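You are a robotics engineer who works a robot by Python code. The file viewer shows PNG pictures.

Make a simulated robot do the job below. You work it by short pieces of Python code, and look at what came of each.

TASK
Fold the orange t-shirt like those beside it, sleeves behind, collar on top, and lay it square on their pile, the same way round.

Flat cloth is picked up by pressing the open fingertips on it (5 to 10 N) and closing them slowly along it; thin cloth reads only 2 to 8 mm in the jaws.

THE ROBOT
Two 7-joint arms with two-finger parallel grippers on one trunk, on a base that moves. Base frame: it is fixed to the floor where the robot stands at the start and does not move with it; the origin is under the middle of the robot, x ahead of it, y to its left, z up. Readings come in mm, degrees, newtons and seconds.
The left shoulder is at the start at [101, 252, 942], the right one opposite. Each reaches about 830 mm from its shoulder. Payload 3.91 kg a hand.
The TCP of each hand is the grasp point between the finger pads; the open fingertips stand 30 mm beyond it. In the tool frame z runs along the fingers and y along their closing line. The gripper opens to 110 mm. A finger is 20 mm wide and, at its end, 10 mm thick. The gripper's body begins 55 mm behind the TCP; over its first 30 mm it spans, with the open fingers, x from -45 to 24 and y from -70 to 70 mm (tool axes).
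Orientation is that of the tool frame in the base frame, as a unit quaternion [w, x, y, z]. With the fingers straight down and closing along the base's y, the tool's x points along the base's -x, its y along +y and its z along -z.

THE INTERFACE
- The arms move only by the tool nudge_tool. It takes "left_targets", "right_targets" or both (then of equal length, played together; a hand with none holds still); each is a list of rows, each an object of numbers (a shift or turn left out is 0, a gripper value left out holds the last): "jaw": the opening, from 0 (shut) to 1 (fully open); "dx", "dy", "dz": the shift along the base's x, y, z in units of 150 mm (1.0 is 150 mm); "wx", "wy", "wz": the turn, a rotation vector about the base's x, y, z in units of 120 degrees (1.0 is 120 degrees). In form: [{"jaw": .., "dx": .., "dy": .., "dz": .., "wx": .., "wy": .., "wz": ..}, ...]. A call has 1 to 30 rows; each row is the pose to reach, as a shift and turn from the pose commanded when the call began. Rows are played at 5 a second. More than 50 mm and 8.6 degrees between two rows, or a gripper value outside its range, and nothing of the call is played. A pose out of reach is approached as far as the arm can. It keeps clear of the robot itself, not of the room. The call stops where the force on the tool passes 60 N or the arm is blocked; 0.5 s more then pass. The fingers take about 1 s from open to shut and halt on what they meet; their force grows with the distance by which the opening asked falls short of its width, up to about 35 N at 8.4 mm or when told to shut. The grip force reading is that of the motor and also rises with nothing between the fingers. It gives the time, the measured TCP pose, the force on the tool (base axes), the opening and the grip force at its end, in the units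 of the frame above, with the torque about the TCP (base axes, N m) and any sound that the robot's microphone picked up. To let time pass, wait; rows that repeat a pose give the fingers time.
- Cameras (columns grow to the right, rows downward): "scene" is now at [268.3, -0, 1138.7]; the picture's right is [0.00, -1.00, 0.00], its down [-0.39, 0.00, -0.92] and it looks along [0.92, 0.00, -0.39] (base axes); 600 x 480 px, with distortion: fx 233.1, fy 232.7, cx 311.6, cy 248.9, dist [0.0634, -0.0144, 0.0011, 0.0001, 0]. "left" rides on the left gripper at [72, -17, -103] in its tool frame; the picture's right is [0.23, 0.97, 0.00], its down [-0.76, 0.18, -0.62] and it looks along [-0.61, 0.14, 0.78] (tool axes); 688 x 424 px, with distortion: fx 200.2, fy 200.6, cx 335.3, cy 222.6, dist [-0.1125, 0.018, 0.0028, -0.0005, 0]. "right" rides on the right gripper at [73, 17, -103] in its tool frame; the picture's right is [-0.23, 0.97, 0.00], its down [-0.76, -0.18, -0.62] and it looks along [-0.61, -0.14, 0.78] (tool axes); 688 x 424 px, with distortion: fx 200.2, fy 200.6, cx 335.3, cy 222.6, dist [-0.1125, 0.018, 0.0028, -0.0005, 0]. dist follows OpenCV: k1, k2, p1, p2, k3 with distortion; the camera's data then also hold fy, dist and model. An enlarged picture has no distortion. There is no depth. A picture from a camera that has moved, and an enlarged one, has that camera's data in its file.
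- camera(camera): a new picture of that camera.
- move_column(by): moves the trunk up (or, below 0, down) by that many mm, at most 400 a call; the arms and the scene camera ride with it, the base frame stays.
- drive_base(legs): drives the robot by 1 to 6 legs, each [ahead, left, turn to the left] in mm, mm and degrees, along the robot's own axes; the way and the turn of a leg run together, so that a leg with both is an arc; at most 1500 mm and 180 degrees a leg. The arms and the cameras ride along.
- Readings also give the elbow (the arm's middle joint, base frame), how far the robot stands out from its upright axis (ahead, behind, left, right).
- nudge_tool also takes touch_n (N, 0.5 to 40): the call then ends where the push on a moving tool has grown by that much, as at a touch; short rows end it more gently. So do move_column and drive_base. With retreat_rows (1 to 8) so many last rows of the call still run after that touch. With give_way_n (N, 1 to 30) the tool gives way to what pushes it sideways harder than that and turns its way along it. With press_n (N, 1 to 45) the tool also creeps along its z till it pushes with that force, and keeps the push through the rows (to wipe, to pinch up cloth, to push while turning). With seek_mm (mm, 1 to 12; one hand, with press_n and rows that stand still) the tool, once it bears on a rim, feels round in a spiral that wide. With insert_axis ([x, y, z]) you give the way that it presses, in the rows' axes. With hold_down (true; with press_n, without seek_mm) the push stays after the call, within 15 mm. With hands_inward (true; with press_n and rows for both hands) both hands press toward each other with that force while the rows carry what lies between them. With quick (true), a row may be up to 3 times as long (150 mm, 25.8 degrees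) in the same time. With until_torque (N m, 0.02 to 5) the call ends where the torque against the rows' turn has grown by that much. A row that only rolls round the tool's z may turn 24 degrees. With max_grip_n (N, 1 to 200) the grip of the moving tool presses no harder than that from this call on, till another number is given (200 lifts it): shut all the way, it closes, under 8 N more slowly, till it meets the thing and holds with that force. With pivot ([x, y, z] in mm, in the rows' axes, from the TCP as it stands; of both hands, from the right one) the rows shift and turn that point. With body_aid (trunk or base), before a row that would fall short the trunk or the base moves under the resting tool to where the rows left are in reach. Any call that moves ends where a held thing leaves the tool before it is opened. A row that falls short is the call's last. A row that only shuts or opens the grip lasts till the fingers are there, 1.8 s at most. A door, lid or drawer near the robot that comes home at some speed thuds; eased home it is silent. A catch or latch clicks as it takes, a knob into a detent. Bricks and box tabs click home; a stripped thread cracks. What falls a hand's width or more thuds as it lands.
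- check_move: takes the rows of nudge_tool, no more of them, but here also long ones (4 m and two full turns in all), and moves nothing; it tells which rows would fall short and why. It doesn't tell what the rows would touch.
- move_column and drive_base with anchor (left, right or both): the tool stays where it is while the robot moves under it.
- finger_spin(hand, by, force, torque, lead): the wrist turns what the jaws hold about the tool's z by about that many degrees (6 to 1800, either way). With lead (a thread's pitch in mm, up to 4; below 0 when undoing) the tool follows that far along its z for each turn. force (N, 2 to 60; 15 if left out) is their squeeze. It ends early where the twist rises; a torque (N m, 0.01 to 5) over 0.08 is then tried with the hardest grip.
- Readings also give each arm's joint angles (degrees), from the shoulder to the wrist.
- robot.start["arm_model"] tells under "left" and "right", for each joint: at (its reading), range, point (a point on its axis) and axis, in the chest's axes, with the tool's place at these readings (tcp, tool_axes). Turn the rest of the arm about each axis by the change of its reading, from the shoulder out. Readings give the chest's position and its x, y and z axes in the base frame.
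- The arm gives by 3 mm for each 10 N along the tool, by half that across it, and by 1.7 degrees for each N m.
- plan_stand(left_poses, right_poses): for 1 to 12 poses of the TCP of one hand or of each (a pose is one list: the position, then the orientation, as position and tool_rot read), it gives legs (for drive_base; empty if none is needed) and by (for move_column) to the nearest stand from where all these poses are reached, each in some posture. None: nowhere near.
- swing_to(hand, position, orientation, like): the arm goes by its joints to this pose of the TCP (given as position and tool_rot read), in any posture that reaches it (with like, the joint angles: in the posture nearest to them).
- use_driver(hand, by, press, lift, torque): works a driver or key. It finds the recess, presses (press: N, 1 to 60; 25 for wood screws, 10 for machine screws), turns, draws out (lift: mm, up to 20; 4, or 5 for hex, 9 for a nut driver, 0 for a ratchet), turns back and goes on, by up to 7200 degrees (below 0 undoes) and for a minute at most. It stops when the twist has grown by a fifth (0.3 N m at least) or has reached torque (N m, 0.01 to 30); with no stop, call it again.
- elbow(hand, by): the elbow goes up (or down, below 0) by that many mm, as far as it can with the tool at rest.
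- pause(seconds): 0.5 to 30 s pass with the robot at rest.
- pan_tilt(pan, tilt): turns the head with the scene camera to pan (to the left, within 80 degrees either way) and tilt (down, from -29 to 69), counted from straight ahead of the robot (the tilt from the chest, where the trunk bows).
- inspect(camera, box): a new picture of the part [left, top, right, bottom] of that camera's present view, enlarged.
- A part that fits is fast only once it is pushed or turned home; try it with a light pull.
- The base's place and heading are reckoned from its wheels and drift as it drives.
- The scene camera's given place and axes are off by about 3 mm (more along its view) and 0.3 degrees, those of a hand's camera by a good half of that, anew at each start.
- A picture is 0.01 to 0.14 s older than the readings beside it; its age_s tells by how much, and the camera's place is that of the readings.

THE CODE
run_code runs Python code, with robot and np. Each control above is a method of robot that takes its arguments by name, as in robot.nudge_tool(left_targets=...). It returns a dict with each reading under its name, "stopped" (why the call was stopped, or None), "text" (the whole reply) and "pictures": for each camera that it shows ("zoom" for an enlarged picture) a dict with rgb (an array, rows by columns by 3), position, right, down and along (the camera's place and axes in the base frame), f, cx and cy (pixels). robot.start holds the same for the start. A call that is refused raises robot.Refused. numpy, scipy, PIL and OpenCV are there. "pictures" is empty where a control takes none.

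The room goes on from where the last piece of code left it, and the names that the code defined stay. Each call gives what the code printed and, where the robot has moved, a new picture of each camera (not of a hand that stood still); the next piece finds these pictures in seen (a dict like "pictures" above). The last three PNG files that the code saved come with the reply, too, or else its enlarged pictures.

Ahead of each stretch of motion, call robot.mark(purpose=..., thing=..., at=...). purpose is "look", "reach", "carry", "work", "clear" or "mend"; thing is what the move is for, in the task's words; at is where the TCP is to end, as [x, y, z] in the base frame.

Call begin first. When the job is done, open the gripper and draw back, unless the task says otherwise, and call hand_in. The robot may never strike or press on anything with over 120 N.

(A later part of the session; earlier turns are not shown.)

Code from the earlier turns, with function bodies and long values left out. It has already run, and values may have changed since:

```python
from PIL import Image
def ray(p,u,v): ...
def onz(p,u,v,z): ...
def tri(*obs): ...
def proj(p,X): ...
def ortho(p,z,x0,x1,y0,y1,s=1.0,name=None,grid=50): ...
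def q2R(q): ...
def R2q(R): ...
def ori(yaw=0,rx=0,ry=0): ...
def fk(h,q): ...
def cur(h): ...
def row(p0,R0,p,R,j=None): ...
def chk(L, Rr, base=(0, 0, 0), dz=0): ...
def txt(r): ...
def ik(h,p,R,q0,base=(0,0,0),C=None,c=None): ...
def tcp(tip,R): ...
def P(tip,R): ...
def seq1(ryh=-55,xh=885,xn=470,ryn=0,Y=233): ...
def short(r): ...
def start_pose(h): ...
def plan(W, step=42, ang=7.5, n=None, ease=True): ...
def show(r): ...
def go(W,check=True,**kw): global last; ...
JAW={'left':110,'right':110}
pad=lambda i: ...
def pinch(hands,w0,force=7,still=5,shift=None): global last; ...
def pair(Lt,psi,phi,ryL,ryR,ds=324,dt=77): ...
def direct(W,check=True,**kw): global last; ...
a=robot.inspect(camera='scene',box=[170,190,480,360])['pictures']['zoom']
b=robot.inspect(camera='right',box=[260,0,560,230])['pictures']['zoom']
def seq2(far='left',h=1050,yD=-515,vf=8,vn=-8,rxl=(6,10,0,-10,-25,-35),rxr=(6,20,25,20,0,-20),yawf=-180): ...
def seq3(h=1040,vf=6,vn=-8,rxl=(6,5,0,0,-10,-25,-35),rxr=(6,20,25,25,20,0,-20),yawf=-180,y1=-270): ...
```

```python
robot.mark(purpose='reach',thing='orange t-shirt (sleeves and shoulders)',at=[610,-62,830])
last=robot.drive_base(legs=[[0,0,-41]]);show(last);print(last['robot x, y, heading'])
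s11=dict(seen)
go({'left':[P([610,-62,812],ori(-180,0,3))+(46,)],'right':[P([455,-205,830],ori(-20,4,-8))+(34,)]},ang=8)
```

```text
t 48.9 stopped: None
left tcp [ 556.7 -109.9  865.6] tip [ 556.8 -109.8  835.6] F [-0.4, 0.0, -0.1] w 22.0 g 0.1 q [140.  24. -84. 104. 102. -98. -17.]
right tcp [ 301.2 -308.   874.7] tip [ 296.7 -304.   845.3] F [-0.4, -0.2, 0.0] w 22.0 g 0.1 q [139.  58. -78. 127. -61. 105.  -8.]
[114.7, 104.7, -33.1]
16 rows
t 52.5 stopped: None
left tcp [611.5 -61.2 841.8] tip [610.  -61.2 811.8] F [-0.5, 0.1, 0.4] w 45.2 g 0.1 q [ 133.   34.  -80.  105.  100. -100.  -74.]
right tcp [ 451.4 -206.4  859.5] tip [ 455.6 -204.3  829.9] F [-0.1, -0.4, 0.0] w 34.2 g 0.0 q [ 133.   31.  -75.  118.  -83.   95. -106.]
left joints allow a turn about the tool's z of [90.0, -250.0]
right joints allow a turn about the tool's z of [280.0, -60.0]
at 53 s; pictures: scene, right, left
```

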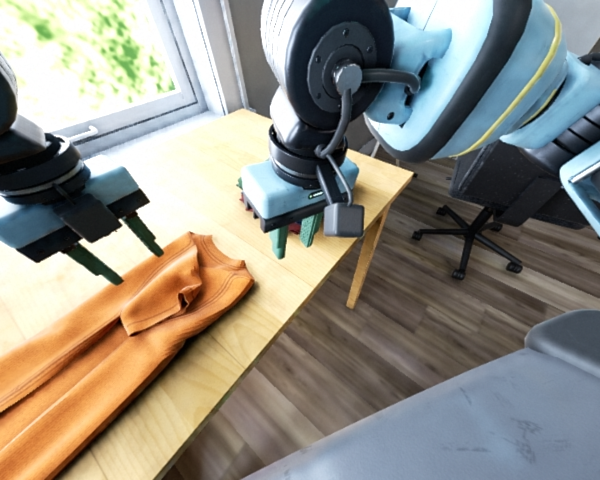

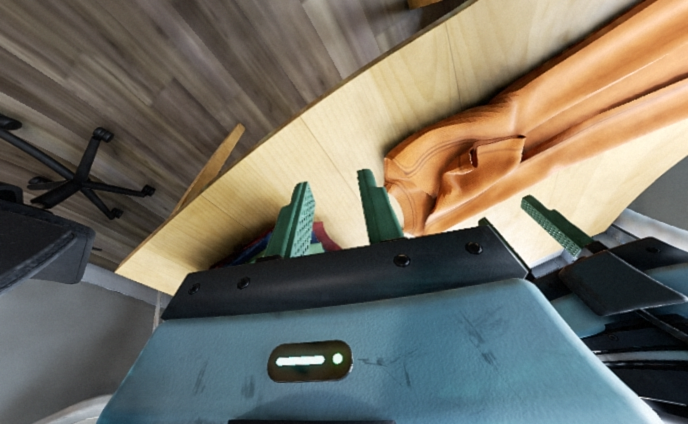

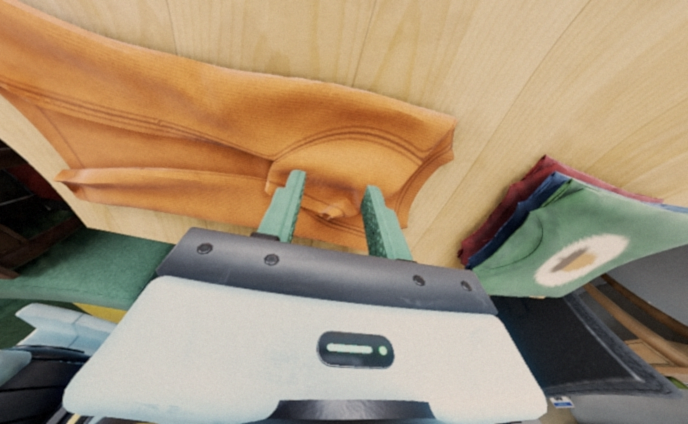

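```python
s12=dict(seen)
print('far shoulder',tri((s12['scene'],191,232),(s12['left'],455,118)),'near shoulder',tri((s12['scene'],253,280),(s12['right'],384,160)))
print('cuff lo',tri((s12['scene'],121,316),(s12['right'],525,137)))
robot.mark(purpose='work',thing='orange t-shirt (pat the sleeves flat)',at=[611,-61,786])
r=go({'left':[P([611,-61,754],ori(-180,0,3))]},n=4,touch_n=5)
a=robot.inspect(camera='right',box=[370,80,590,250])['pictures']['zoom']
```

```text
far shoulder (array([ 676. , -155.9,  757.1]), [np.float64(2.9), np.float64(2.9)]) near shoulder (array([ 511.8, -157.2,  744.8]), [np.float64(1.0), np.float64(1.0)])
cuff lo (array([574. ,  -2. , 780.7]), [np.float64(15.2), np.float64(15.2)])
4 rows
t 55.2 stopped: None
left tcp [612.5 -61.2 784.7] tip [610.9 -61.2 754.7] F [0.3, 0.8, 2.6] w 45.2 g 0.0 q [128.  35. -84. 107.  94. -95. -75.]
right tcp [ 451.2 -206.5  859.7] tip [ 455.4 -204.5  830.1] F [0.1, -0.1, -0.2] w 34.2 g 0.0 q [ 133.   31.  -75.  118.  -83.   95. -105.]
left joints allow a turn about the tool's z of [90.0, -250.0]
at 55 s; pictures: scene, left, 158_zoom.png
```

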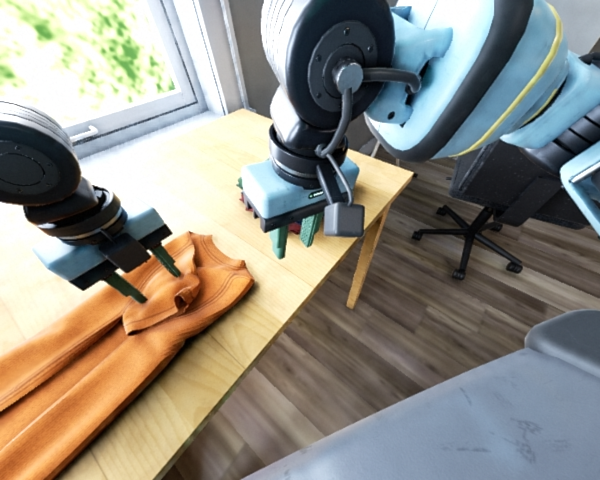

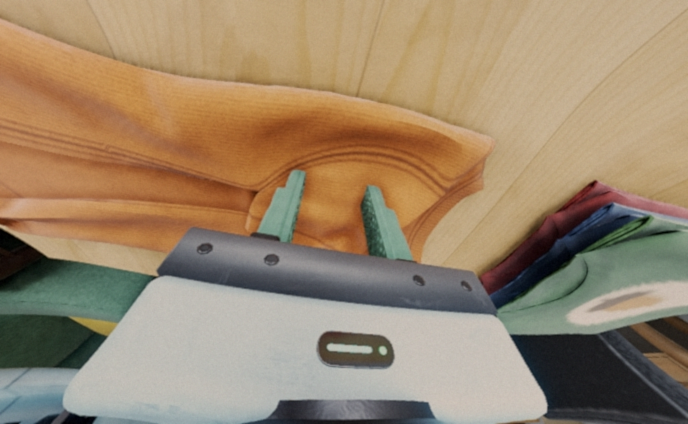

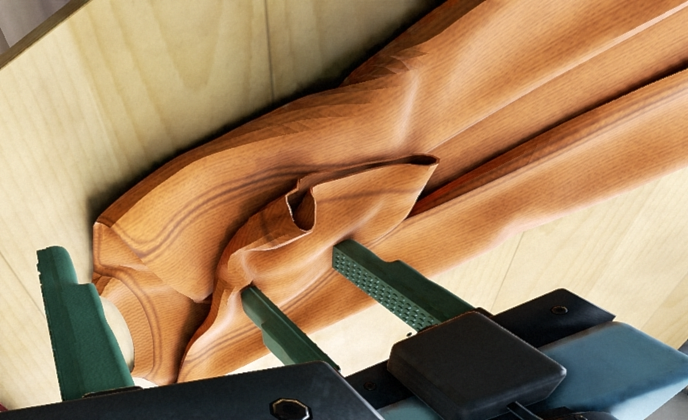

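```python
robot.mark(purpose='reach',thing='orange t-shirt (both shoulders)',at=[657,-146,825])
go({'left':[P([613,-63,790],ori(-180,0,3))+(42,),P([636,-105,808],ori(-180,3,5))+(38,),P([658,-146,797],ori(-180,6,6))+(34,)],
    'right':[P([466,-195,828],ori(-15,4,-8)),P([492,-171,818],ori(-8,5,-8)),P([520,-146,797],ori(0,6,-8))]},step=30)
s13=dict(seen)
a=robot.inspect(camera='scene',box=[100,180,300,360])['pictures']['zoom']
b=robot.inspect(camera='right',box=[270,90,560,270])['pictures']['zoom']
c=robot.inspect(camera='left',box=[160,90,440,270])['pictures']['zoom']
```

```text
6 rows
t 57.2 stopped: None
left tcp [ 661.7 -149.3  825.8] tip [ 658.5 -146.2  796.1] F [-0.3, -0.2, 0.2] w 34.2 g 0.1 q [ 133.   16.  -84.   72.   98. -104.  -90.]
right tcp [ 515.8 -149.2  825.8] tip [ 519.9 -146.1  796.2] F [0.0, -0.2, -0.1] w 34.2 g 0.0 q [ 129.   18.  -78.  106.  -89.   92. -125.]
left joints allow a turn about the tool's z of [80.0, -280.0]
right joints allow a turn about the tool's z of [310.0, -40.0]
at 57 s; pictures: scene, right, left, 162_zoom.png, 163_zoom.png, 164_zoom.png
```

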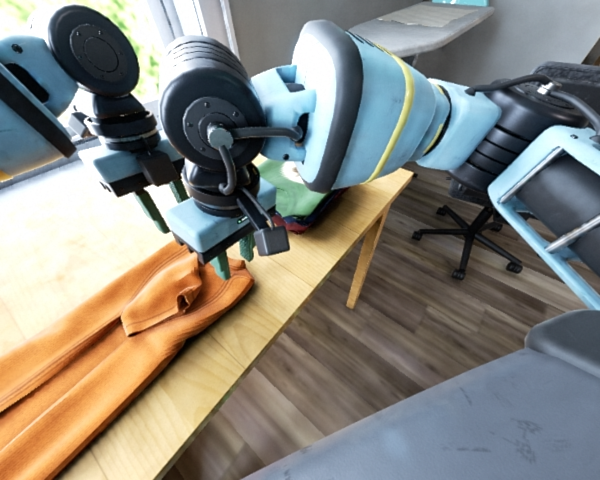

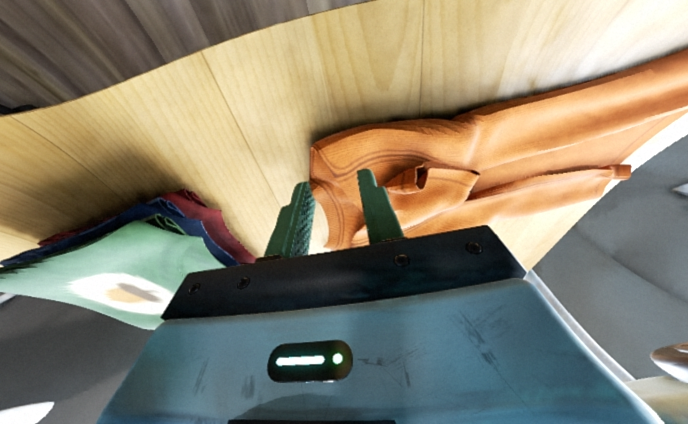

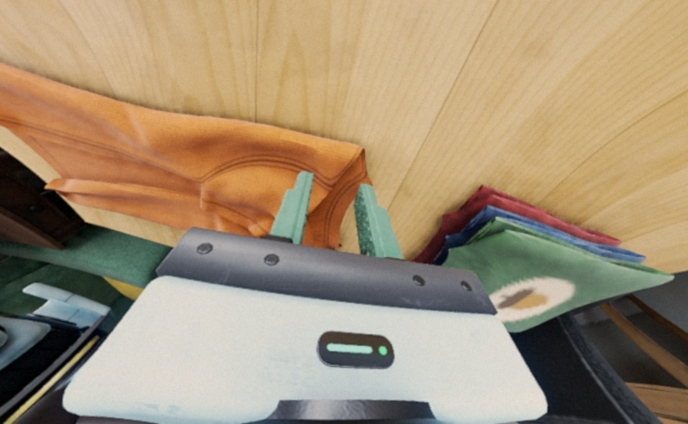

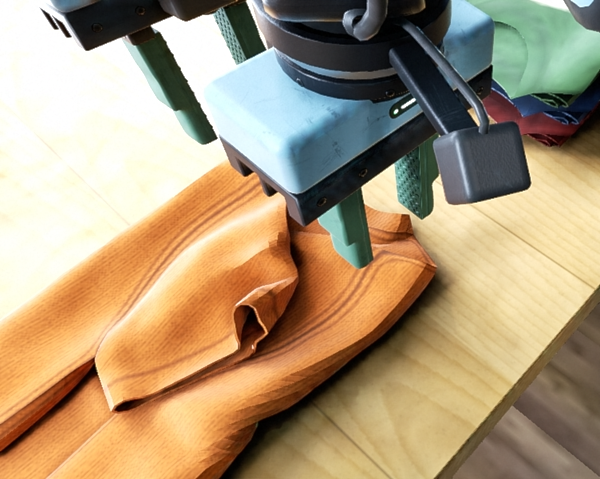

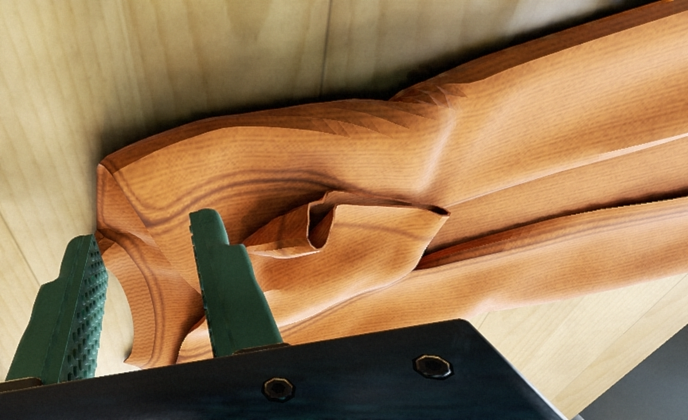

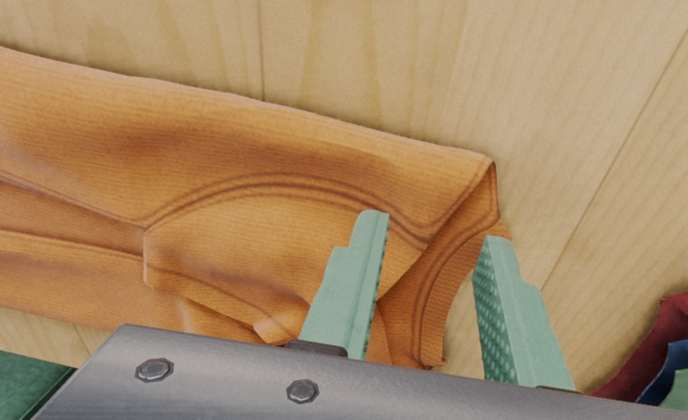

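```python
print('near corner',tri((a,437,268),(b,99,164)),'near collar seam',tri((a,412,235),(b,98,230)))
print('cuff corner',tri((a,113,408),(b,449,213)))
print('far corner',tri((s12['left'],455,118),(c,493,160)),onz(c,493,160,755).round(0),'collar seam',onz(c,500,219,752).round(0),'flap seam',onz(c,427,243,760).round(0))
i1=ortho(b,756,470,700,-200,0,3,None,grid=20);i2=ortho(c,755,470,700,-200,0,3,None,grid=20)
Image.fromarray(np.hstack([i1,i2])).save('o1.png')
d=robot.inspect(camera='left',box=[400,160,688,350])['pictures']['zoom']
e=robot.inspect(camera='right',box=[0,160,288,350])['pictures']['zoom']
i1=ortho(d,798,460,720,-540,-230,2,None,grid=20);i2=ortho(e,798,460,720,-540,-230,2,None,grid=20)
Image.fromarray(np.hstack([i1,i2])).save('o2.png')
```

```text
near corner (array([ 502.4, -157. ,  755. ]), [np.float64(2.1), np.float64(2.1)]) near collar seam (array([ 546.9, -171. ,  733.7]), [np.float64(2.1), np.float64(2.1)])
cuff corner (array([574.6,  10. , 760.9]), [np.float64(2.2), np.float64(2.2)])
far corner (array([ 674.3, -161. ,  743. ]), [np.float64(0.2), np.float64(0.2)]) [ 679. -160.  755.] collar seam [ 652. -172.  752.] flap seam [ 635. -142.  760.]
at 57 s; pictures: o1.png, o2.png
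```

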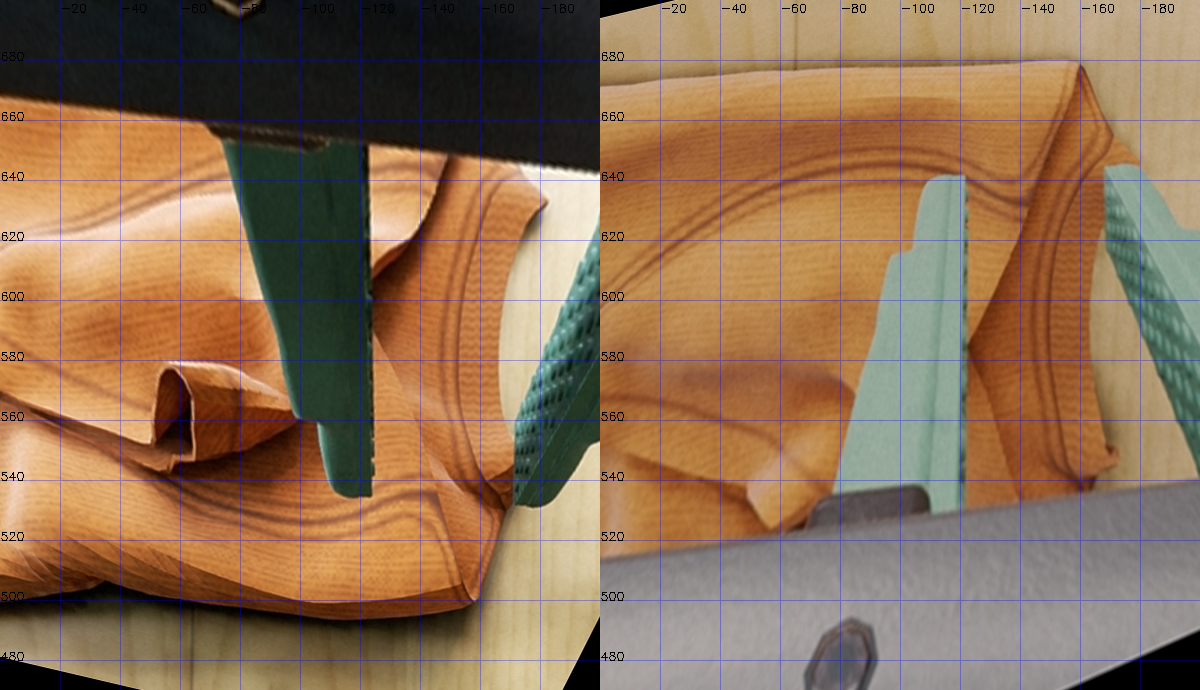

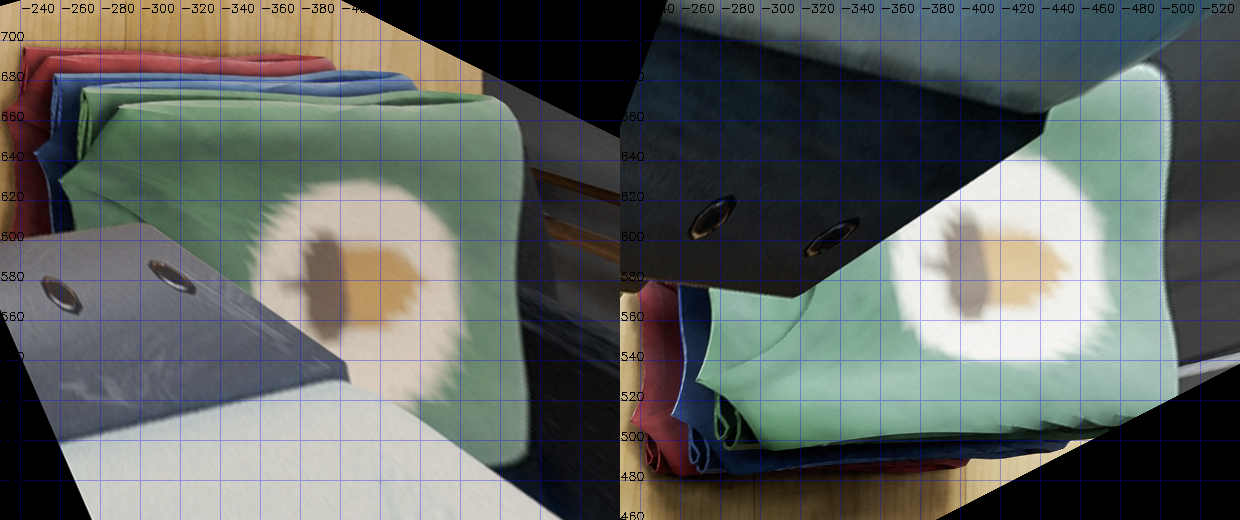

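```python
robot.mark(purpose='reach',thing='orange t-shirt (both shoulders)',at=[660,-147,780])
ok=go({'left':[P([660,-148,757],ori(-180,3,3))],'right':[P([520,-145.5,757],ori(0,3,-4))]},n=4)
if ok and not ok['stopped']:
    pinch(['left','right'],34,force=8,still=4,shift={'left':[0,13,0],'right':[0,13,0]})
    b=robot.inspect(camera='right',box=[260,110,430,240])['pictures']['zoom']
    c=robot.inspect(camera='left',box=[250,110,420,240])['pictures']['zoom']
```

```text
4 rows
t 58.4 stopped: None
left tcp [ 661.8 -149.4  787.1] tip [ 660.1 -147.8  757.2] F [-0.2, 0.0, 0.8] w 34.2 g 0.0 q [130.  19. -85.  78.  93. -98. -88.]
right tcp [ 518.2 -146.9  786.9] tip [ 520.2 -145.3  757. ] F [-0.3, -0.3, 0.0] w 34.2 g 0.1 q [ 127.   15.  -82.  103.  -91.   93. -125.]
left joints allow a turn about the tool's z of [80.0, -260.0]
right joints allow a turn about the tool's z of [300.0, -40.0]
t 61.0 stopped: None
left tcp [ 660.5 -136.9  779.5] tip [ 658.9 -135.5  749.6] F [0.2, -1.8, 7.2] w 7.6 g 6.1 q [128.  21. -85.  82.  92. -97. -87.]
right tcp [ 518.7 -134.6  780.5] tip [ 520.7 -133.   750.6] F [0.2, -2.3, 8.5] w 2.3 g 33.4 q [ 127.   13.  -83.  103.  -92.   92. -123.]
left_mean force [-0.17, -1.91, 7.43]
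right_mean force [0.02, -2.27, 8.42]
left joints allow a turn about the tool's z of [80.0, -260.0]
right joints allow a turn about the tool's z of [300.0, -40.0]
at 61 s; pictures: scene, right, left, 171_zoom.png, 172_zoom.png
```

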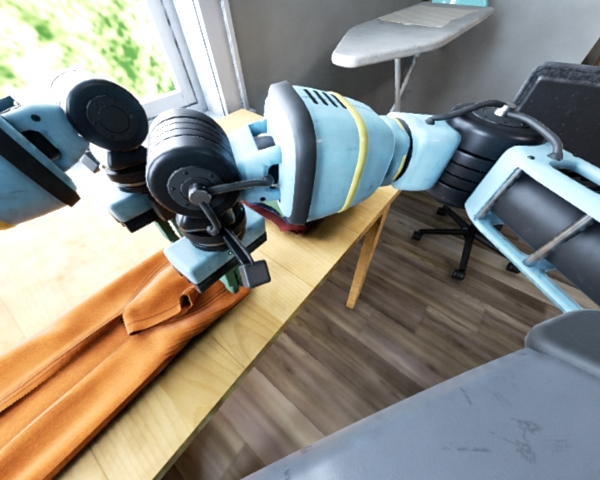

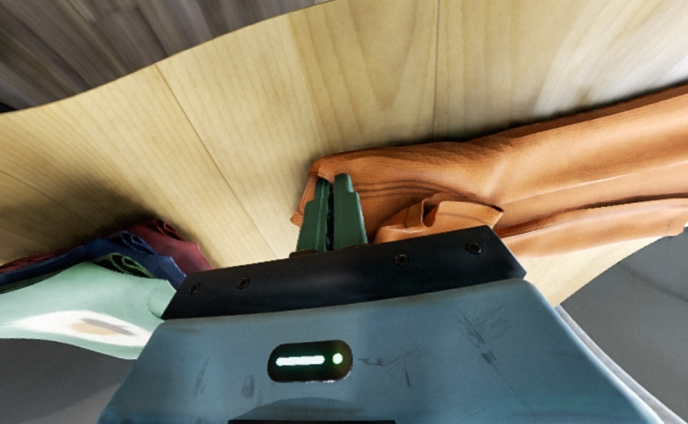

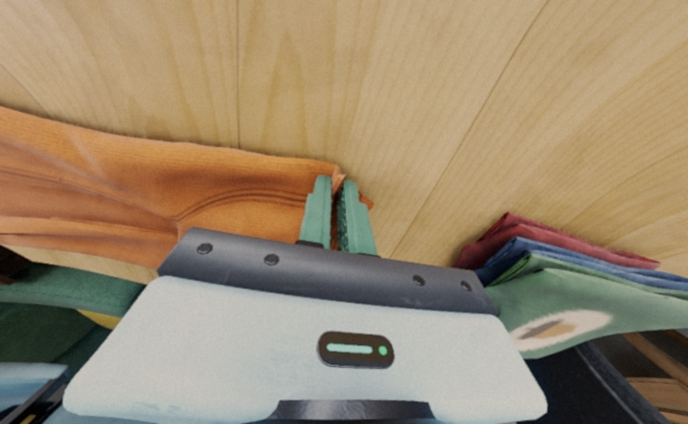

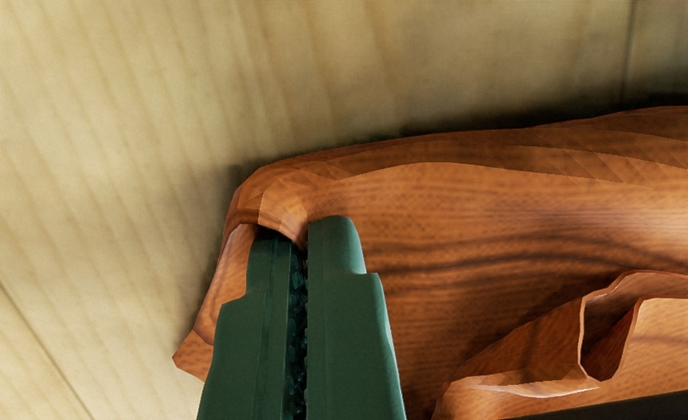

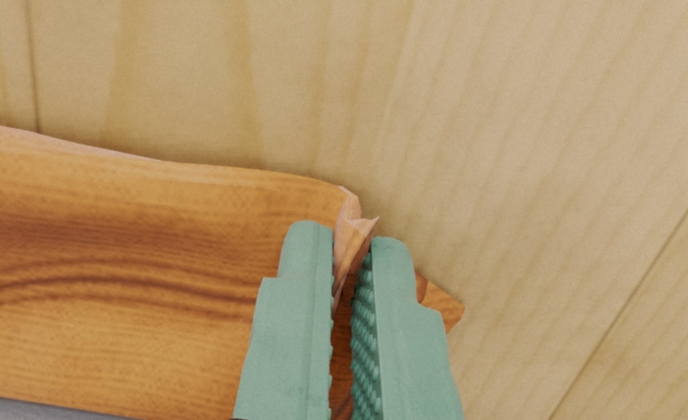

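```python
last=robot.pause(seconds=0.5);show(last)
b=robot.inspect(camera='right',box=[275,140,375,235])['pictures']['zoom']
c=robot.inspect(camera='left',box=[295,140,395,235])['pictures']['zoom']
d=robot.inspect(camera='scene',box=[190,240,280,320])['pictures']['zoom']
i1=ortho(b,752,480,580,-190,-90,5,None,grid=10);i2=ortho(c,752,600,700,-190,-90,5,None,grid=10)
Image.fromarray(np.hstack([b['rgb'],c['rgb']])).save('a.png')
Image.fromarray(d['rgb']).save('b.png')
Image.fromarray(np.hstack([i1,i2])).save('o1.png')
```

```text
t 61.5 stopped: None
left tcp [ 660.4 -136.9  779.5] tip [ 658.8 -135.5  749.6] F [0.2, -2.0, 7.4] w 7.6 g 6.5 q [128.  21. -85.  82.  92. -97. -87.]
right tcp [ 518.6 -134.6  780.5] tip [ 520.6 -133.   750.6] F [0.0, -2.0, 8.3] w 2.3 g 32.7 q [ 127.   13.  -83.  103.  -92.   92. -123.]
left_mean force [0.15, -1.95, 7.39]
right_mean force [0.0, -2.25, 8.36]
at 62 s; pictures: scene, a.png, b.png, o1.png
```

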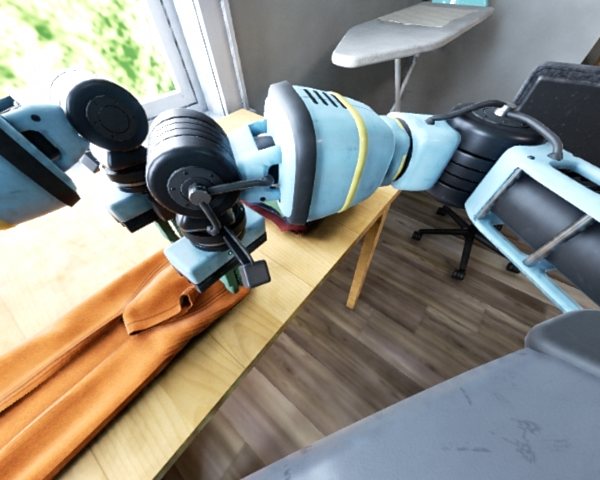

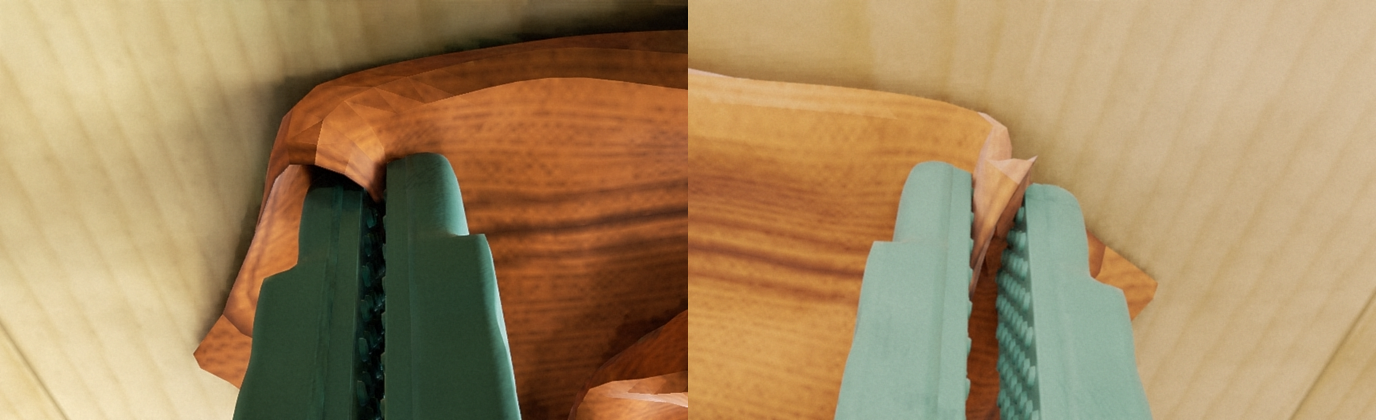

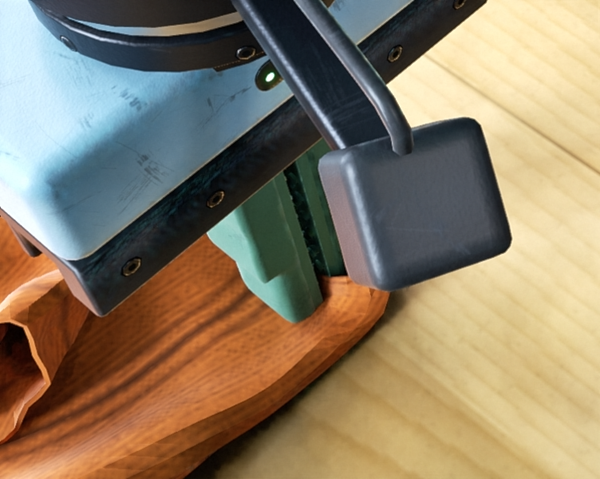

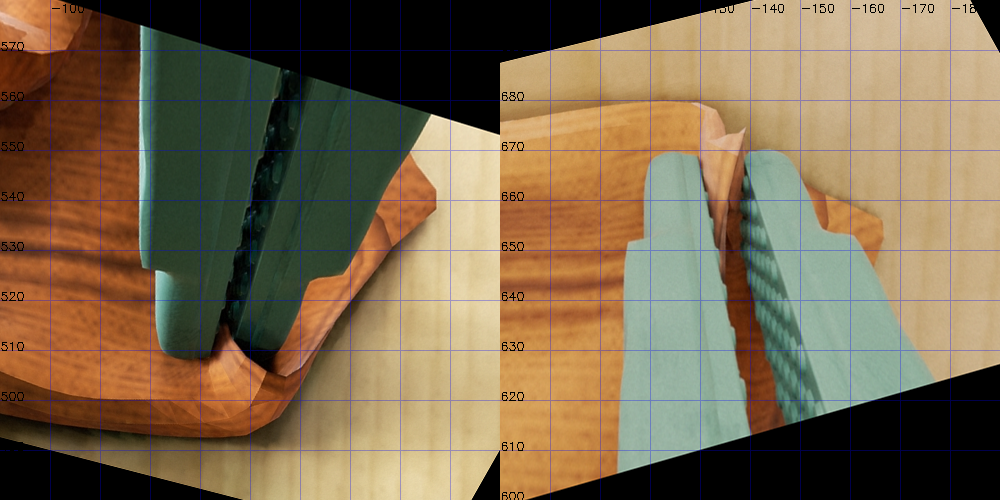

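```python
robot.mark(purpose='mend',thing='orange t-shirt (near shoulder, pinch all layers)',at=[514,-133,780])
p0,R0=cur('right')
Wr=[P([520,-138,754],ori(0,3,-4))+(14,),P([518,-144,759],ori(0,4,-3))+(30,),P([515,-149,761],ori(0,5,-3))+(42,),P([514,-149,759],ori(0,5,-3))+(42,)]
last=robot.nudge_tool(right_targets=[row(p0,R0,*w) for w in Wr],left_targets=[{'jaw':0.0}]*4);JAW['right']=42;show(last)
b=robot.inspect(camera='right',box=[265,130,405,240])['pictures']['zoom']
ortho(b,752,480,580,-200,-90,5,'o1.png',grid=10);Image.fromarray(b['rgb']).save('b.png')
```

```text
t 62.8 stopped: None
left tcp [ 660.6 -136.8  779.5] tip [ 659.  -135.4  749.6] F [-0.3, -1.7, 7.5] w 7.6 g 6.0 q [128.  21. -85.  82.  92. -97. -87.]
right tcp [ 512.2 -150.8  785.8] tip [ 513.8 -148.2  756. ] F [-0.3, -0.3, -0.1] w 41.8 g 0.1 q [ 126.   16.  -82.  104.  -90.   92. -126.]
left joints allow a turn about the tool's z of [80.0, -260.0]
right joints allow a turn about the tool's z of [300.0, -40.0]
at 63 s; pictures: scene, right, o1.png, b.png
```

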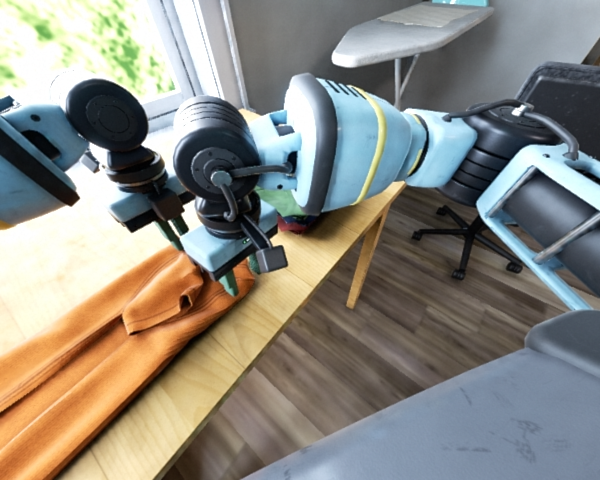

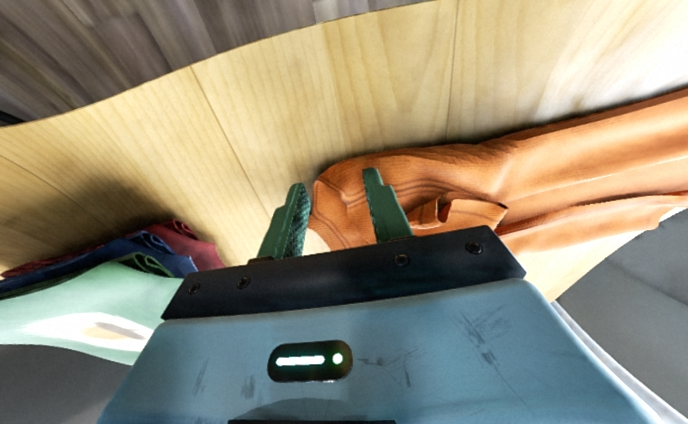

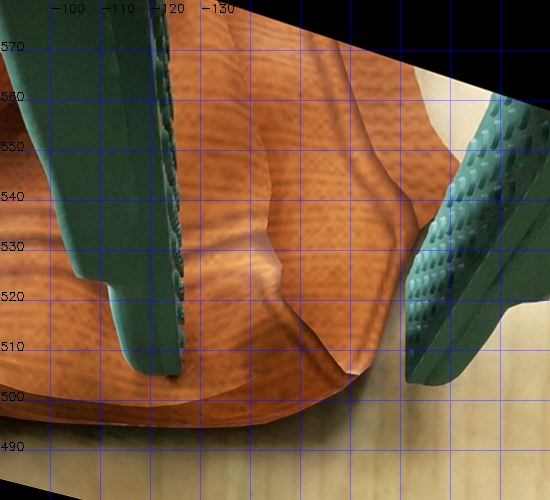

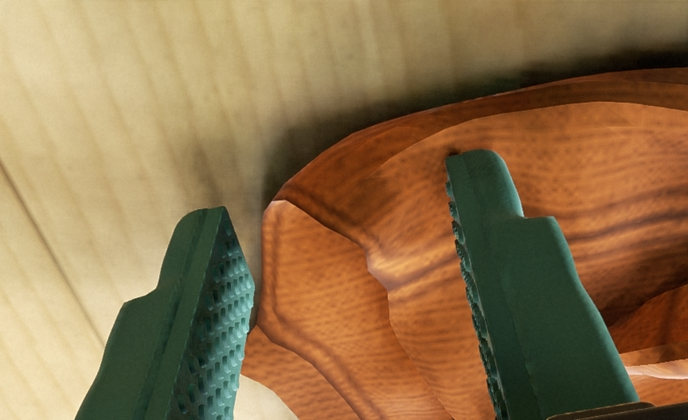

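```python
p0,R0=cur('right');t0=p0+30*R0.apply([0,0,1])
ws=[42]*4+[37,32,27,22,17,12,0,0,0,0]
rowsR=[]
for w in ws:
    f=1-max(w,5)/42
    rx=np.interp(w,[0,12,22,42],[10,9,7,5])
    p,R=P(t0+[0,17*f/(1-5/42),0],ori(0,rx,-3));rowsR.append(row(p0,R0,p,R,w))
rowsL=[{'dx':0.0}]*8+[{'jaw':11/110}]*2+[{'jaw':0.0}]*4
last=robot.nudge_tool(right_targets=rowsR,left_targets=rowsL,press_n=8);JAW['right']=0;show(last)
b=robot.inspect(camera='right',box=[275,140,375,235])['pictures']['zoom']
c=robot.inspect(camera='left',box=[295,140,395,235])['pictures']['zoom']
Image.fromarray(np.hstack([b['rgb'],c['rgb']])).save('a.png')
```

```text
t 65.8 stopped: None
left tcp [ 660.6 -135.8  779.4] tip [ 659.1 -134.3  749.5] F [-0.2, 0.3, 7.9] w 8.7 g 5.3 q [128.  21. -85.  82.  92. -97. -87.]
right tcp [ 512.4 -135.9  779.7] tip [ 513.9 -130.6  750.2] F [0.1, -1.8, 8.4] w 6.1 g 11.0 q [ 124.   16.  -80.  104.  -89.   89. -126.]
left_mean force [-0.3, 0.67, 8.03]
right_mean force [-0.41, -1.87, 7.2]
left joints allow a turn about the tool's z of [80.0, -260.0]
right joints allow a turn about the tool's z of [300.0, -40.0]
at 66 s; pictures: scene, right, a.png
```

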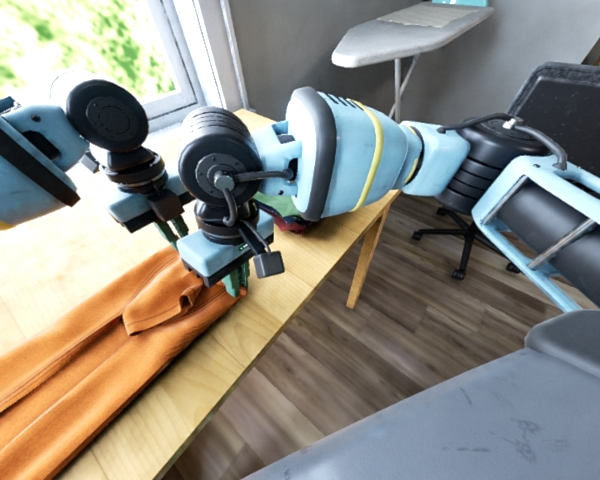

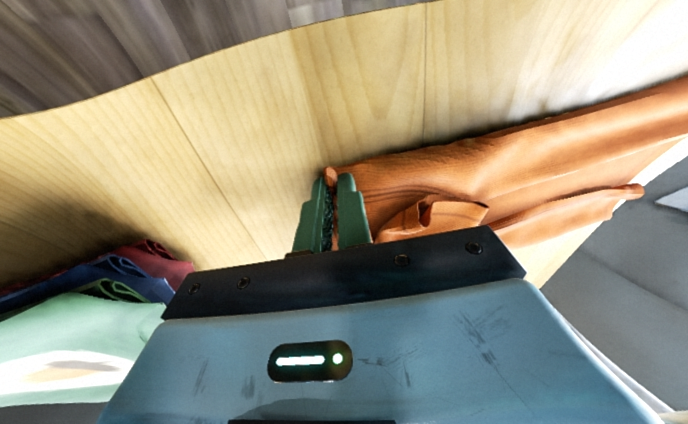

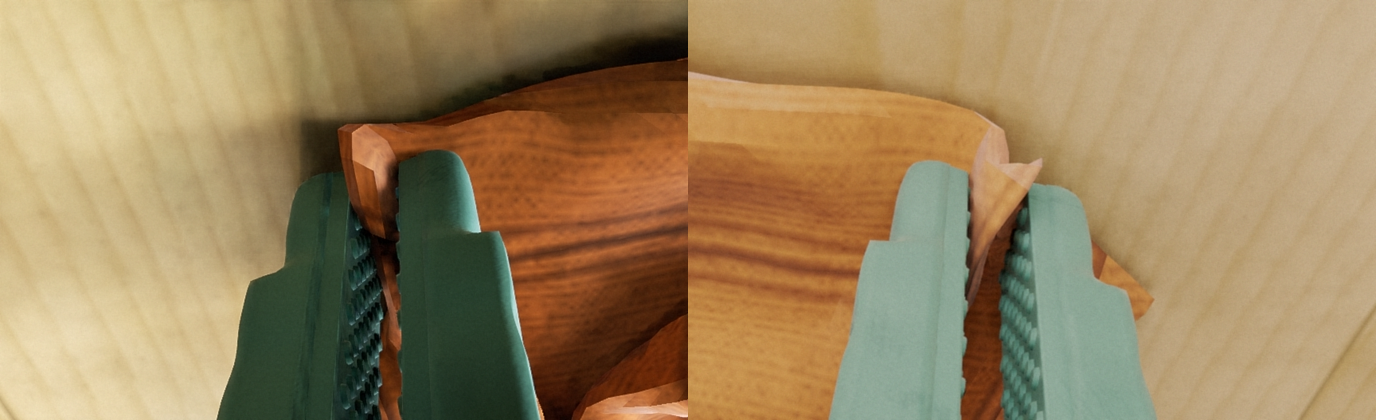

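```python
last=robot.nudge_tool(left_targets=[{'jaw':0.0}]*4,right_targets=[{'jaw':0.0}]*4,max_grip_n=25);show(last)
```

```text
t 66.7 stopped: None
left tcp [ 660.6 -136.2  779.4] tip [ 659.  -134.5  749.5] F [-0.3, 2.1, 7.9] w 5.7 g 20.1 q [128.  21. -85.  81.  92. -98. -87.]
right tcp [ 512.5 -135.5  779.9] tip [ 514.1 -130.4  750.4] F [-0.4, -1.8, 8.5] w 5.3 g 22.8 q [ 124.   16.  -80.  104.  -89.   89. -126.]
left_mean force [-0.21, 1.32, 7.97]
right_mean force [-0.5, -1.66, 8.32]
left joints allow a turn about the tool's z of [80.0, -260.0]
right joints allow a turn about the tool's z of [300.0, -40.0]
at 67 s; pictures: scene
```

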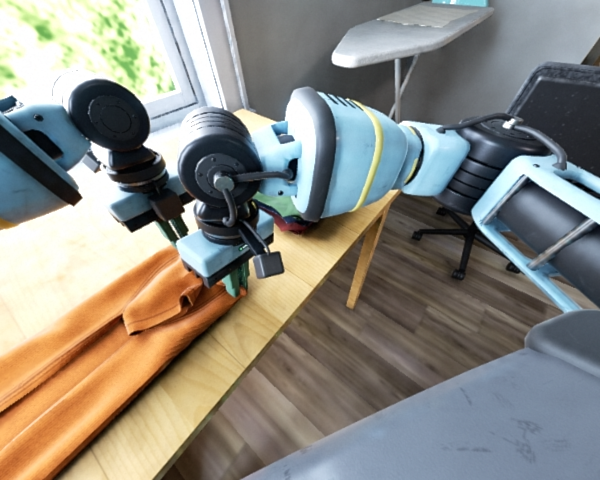

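```python
pts=[(0,-8,775),(0,-25,820),(0,-60,900),(0,-105,990),(0,-142,1055)]
rxl=[2,-3,-12,-24,-32];rxr=[10,9,6,3,0];vl=[3,4,6,6,6];vr=[-3,-5,-8,-8,-8]
W={'left':[P([659,-134.5+d,z],ori(-180,a_,v)) for (_,d,z),a_,v in zip(pts,rxl,vl)],
   'right':[P([513,-131+d,z],ori(0,a_,v)) for (_,d,z),a_,v in zip(pts,rxr,vr)]}
robot.mark(purpose='carry',thing='orange t-shirt',at=[586,-275,1085])
go(W,step=30,ang=6)
```

```text
13 rows
t 70.1 stopped: None
left tcp [ 661.1 -260.1 1075.6] tip [ 658.5 -276.2 1050.4] F [-0.1, 0.1, -0.2] w 5.3 g 18.8 q [149.   5. -66.  46.  99. -91. -96.]
right tcp [ 509.1 -273.7 1080.5] tip [ 513.2 -273.4 1050.8] F [0.0, -0.4, -0.4] w 5.3 g 21.9 q [ 155.   20.  -70.   75.  -74.  116. -149.]
left joints allow a turn about the tool's z of [70.0, -270.0]
right joints allow a turn about the tool's z of [320.0, -20.0]
at 70 s; pictures: scene, right, left
```

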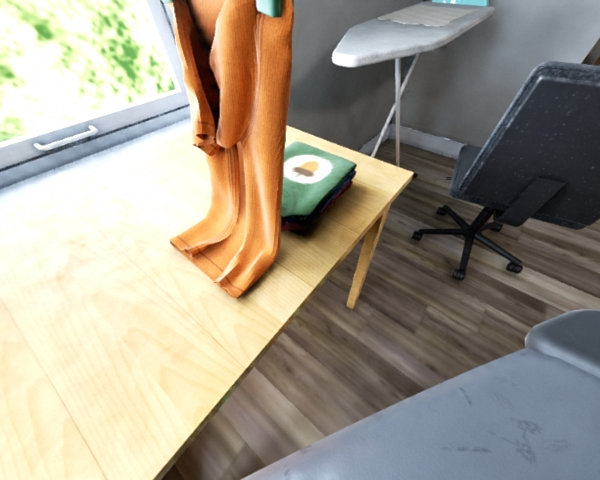

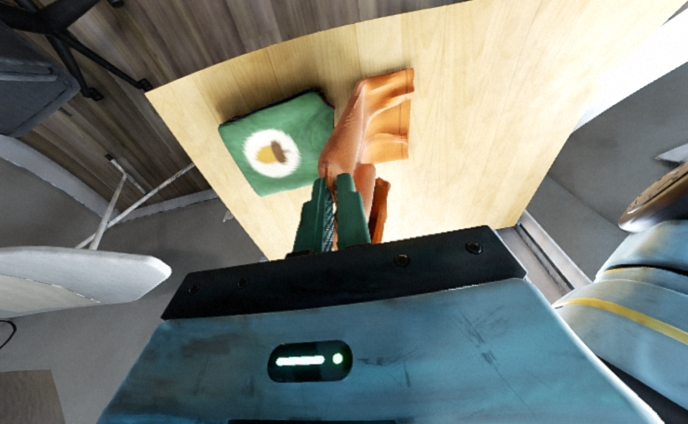

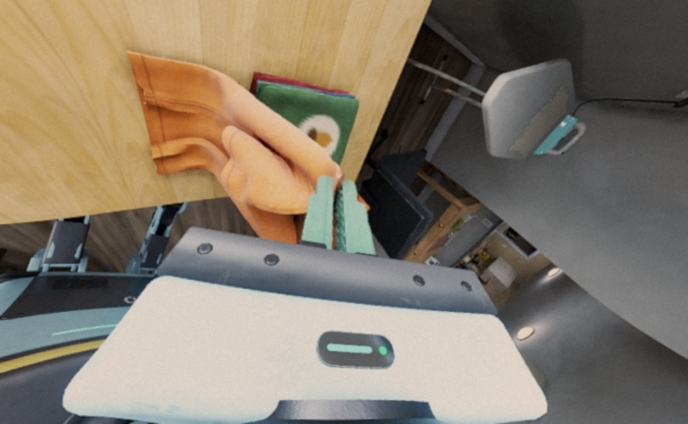

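```python
s14=dict(seen)
a=robot.inspect(camera='scene',box=[110,0,400,310])['pictures']['zoom']
b=robot.inspect(camera='right',box=[210,50,450,260])['pictures']['zoom']
c=robot.inspect(camera='left',box=[110,35,390,255])['pictures']['zoom']
print('hem near',tri((s14['scene'],236,298),(s14['right'],413,68),(s14['left'],158,173)))
print('hem far',tri((s14['scene'],170,242),(s14['right'],408,159),(s14['left'],128,52)))
```

```text
hem near (array([ 500.1, -117. ,  758.7]), [np.float64(3.4), np.float64(2.1), np.float64(2.0)])
hem far (array([ 682.2, -124.2,  759.5]), [np.float64(4.5), np.float64(2.1), np.float64(2.7)])
at 74 s; pictures: 191_zoom.png, 192_zoom.png, 193_zoom.png
```

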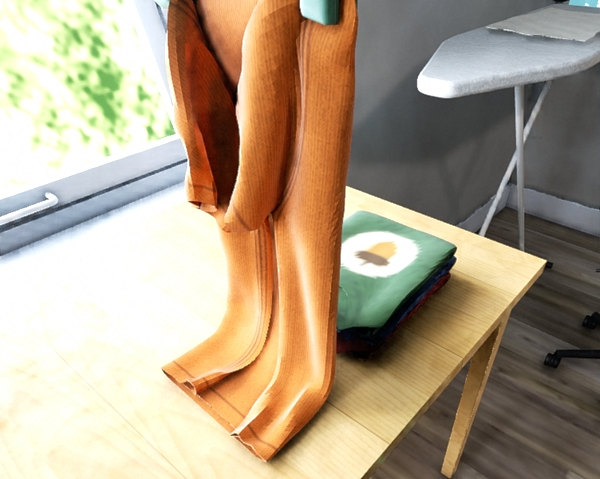

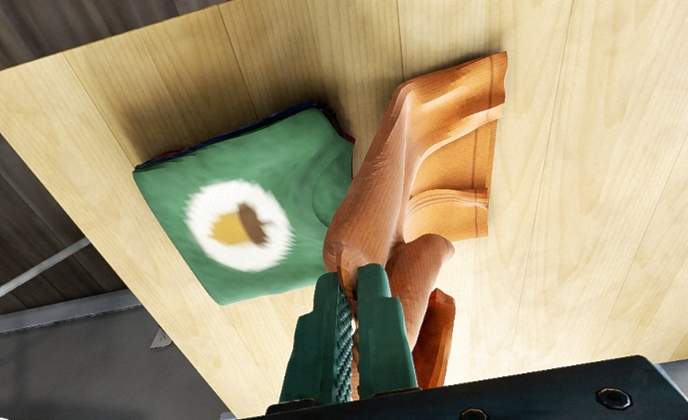

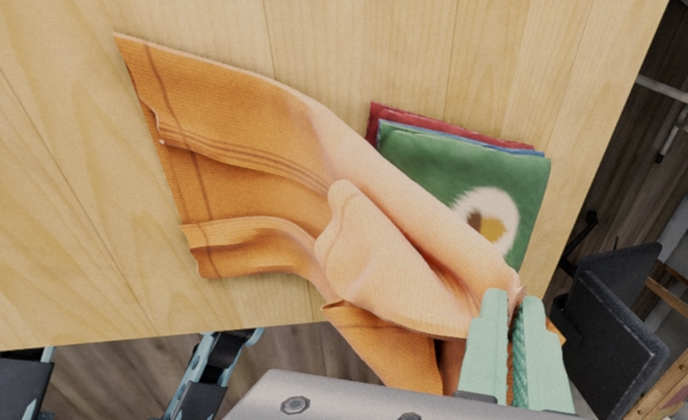

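```python
def epi(p1,uv,p2,zs):
    return [(z,np.round(proj(p2,onz(p1,*uv,z))).tolist()) for z in zs]
for uv in[(190,203),(217,211),(228,232),(272,212)]:
    o,d_=ray(a,*uv);print(uv)
    for x in(540,570,600,630,660):
        X=o+d_*(x-o[0])/d_[0];print('  ',X.round(0),np.round(proj(b,X)),np.round(proj(c,X)))
e=robot.inspect(camera='scene',box=[150,0,310,170])['pictures']['zoom']
f=robot.inspect(camera='left',box=[195,100,385,250])['pictures']['zoom']
g=robot.inspect(camera='right',box=[305,130,415,250])['pictures']['zoom']
```

```text
(190, 203)
   [ 540. -163.  983.] [550. 219.] [265. 411.]
   [ 570. -177.  968.] [510. 256.] [279. 359.]
   [ 600. -191.  954.] [481. 284.] [295. 304.]
   [ 630. -205.  939.] [458. 305.] [311. 247.]
   [ 660. -219.  924.] [439. 323.] [328. 187.]
(217, 211)
   [ 540. -178.  971.] [515. 216.] [291. 392.]
   [ 570. -194.  955.] [479. 251.] [308. 341.]
   [ 600. -210.  939.] [451. 278.] [326. 289.]
   [ 630. -226.  923.] [429. 299.] [344. 236.]
   [ 660. -242.  907.] [412. 316.] [363. 180.]
(228, 232)
   [ 540. -180.  956.] [502. 205.] [292. 375.]
   [ 570. -197.  937.] [468. 239.] [308. 324.]
   [ 600. -213.  919.] [442. 265.] [325. 273.]
   [ 630. -230.  901.] [421. 285.] [342. 220.]
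   [ 660. -246.  883.] [405. 301.] [360. 167.]
(272, 212)
   [ 540. -220.  953.] [438. 218.] [352. 363.]
   [ 570. -242.  935.] [406. 251.] [374. 316.]
   [ 600. -263.  916.] [382. 275.] [396. 269.]
   [ 630. -285.  898.] [364. 295.] [418. 223.]
   [ 660. -307.  879.] [348. 310.] [439. 177.]
at 79 s; pictures: 194_zoom.png, 195_zoom.png, 196_zoom.png
```

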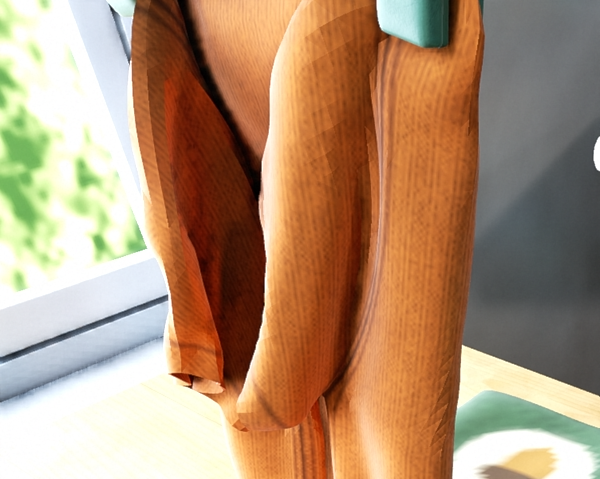

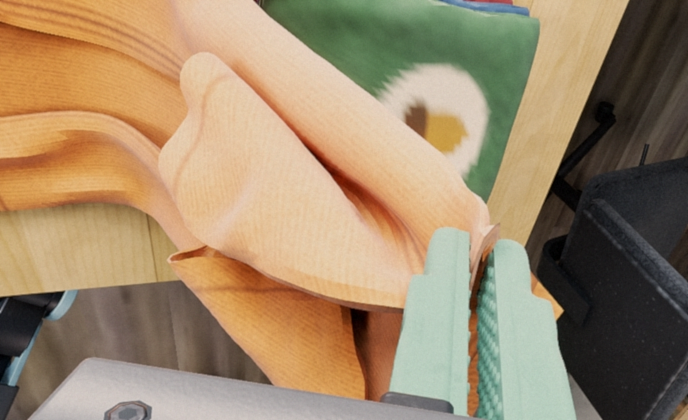

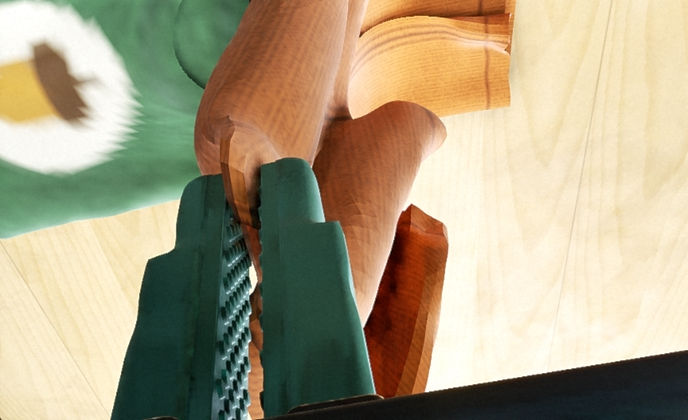

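```python
print('chair wheels',[onz(s14['scene'],*uv,0).round(0) for uv in[(458,279),(515,272),(417,240)]],'right elbow',last['right_elbow'])
h=np.radians(last['robot x, y, heading'][2]);dx,dy=-4,-200
robot.mark(purpose='carry',thing='orange t-shirt',at=[582,-475,1080])
last=robot.drive_base(legs=[[float(dx*np.cos(h)+dy*np.sin(h)),float(-dx*np.sin(h)+dy*np.cos(h)),0]]);show(last);print(last['robot x, y, heading'])
```

```text
chair wheels [array([   79., -1042.,     0.]), array([ -141., -1266.,     0.]), array([  352., -1177.,     0.])] right elbow [255.2, -390.0, 1095.1]
t 81.2 stopped: None
left tcp [ 655.4 -459.  1075.7] tip [ 652.8 -475.  1050.5] F [0.2, 0.0, -0.2] w 5.3 g 18.0 q [149.   5. -66.  46.  99. -91. -96.]
right tcp [ 503.2 -471.3 1080.1] tip [ 507.3 -471.1 1050.4] F [0.0, -0.2, -0.4] w 5.3 g 22.2 q [ 155.   20.  -70.   75.  -74.  115. -149.]
[111.7, -97.1, -33.2]
at 81 s; pictures: scene, right, left
```

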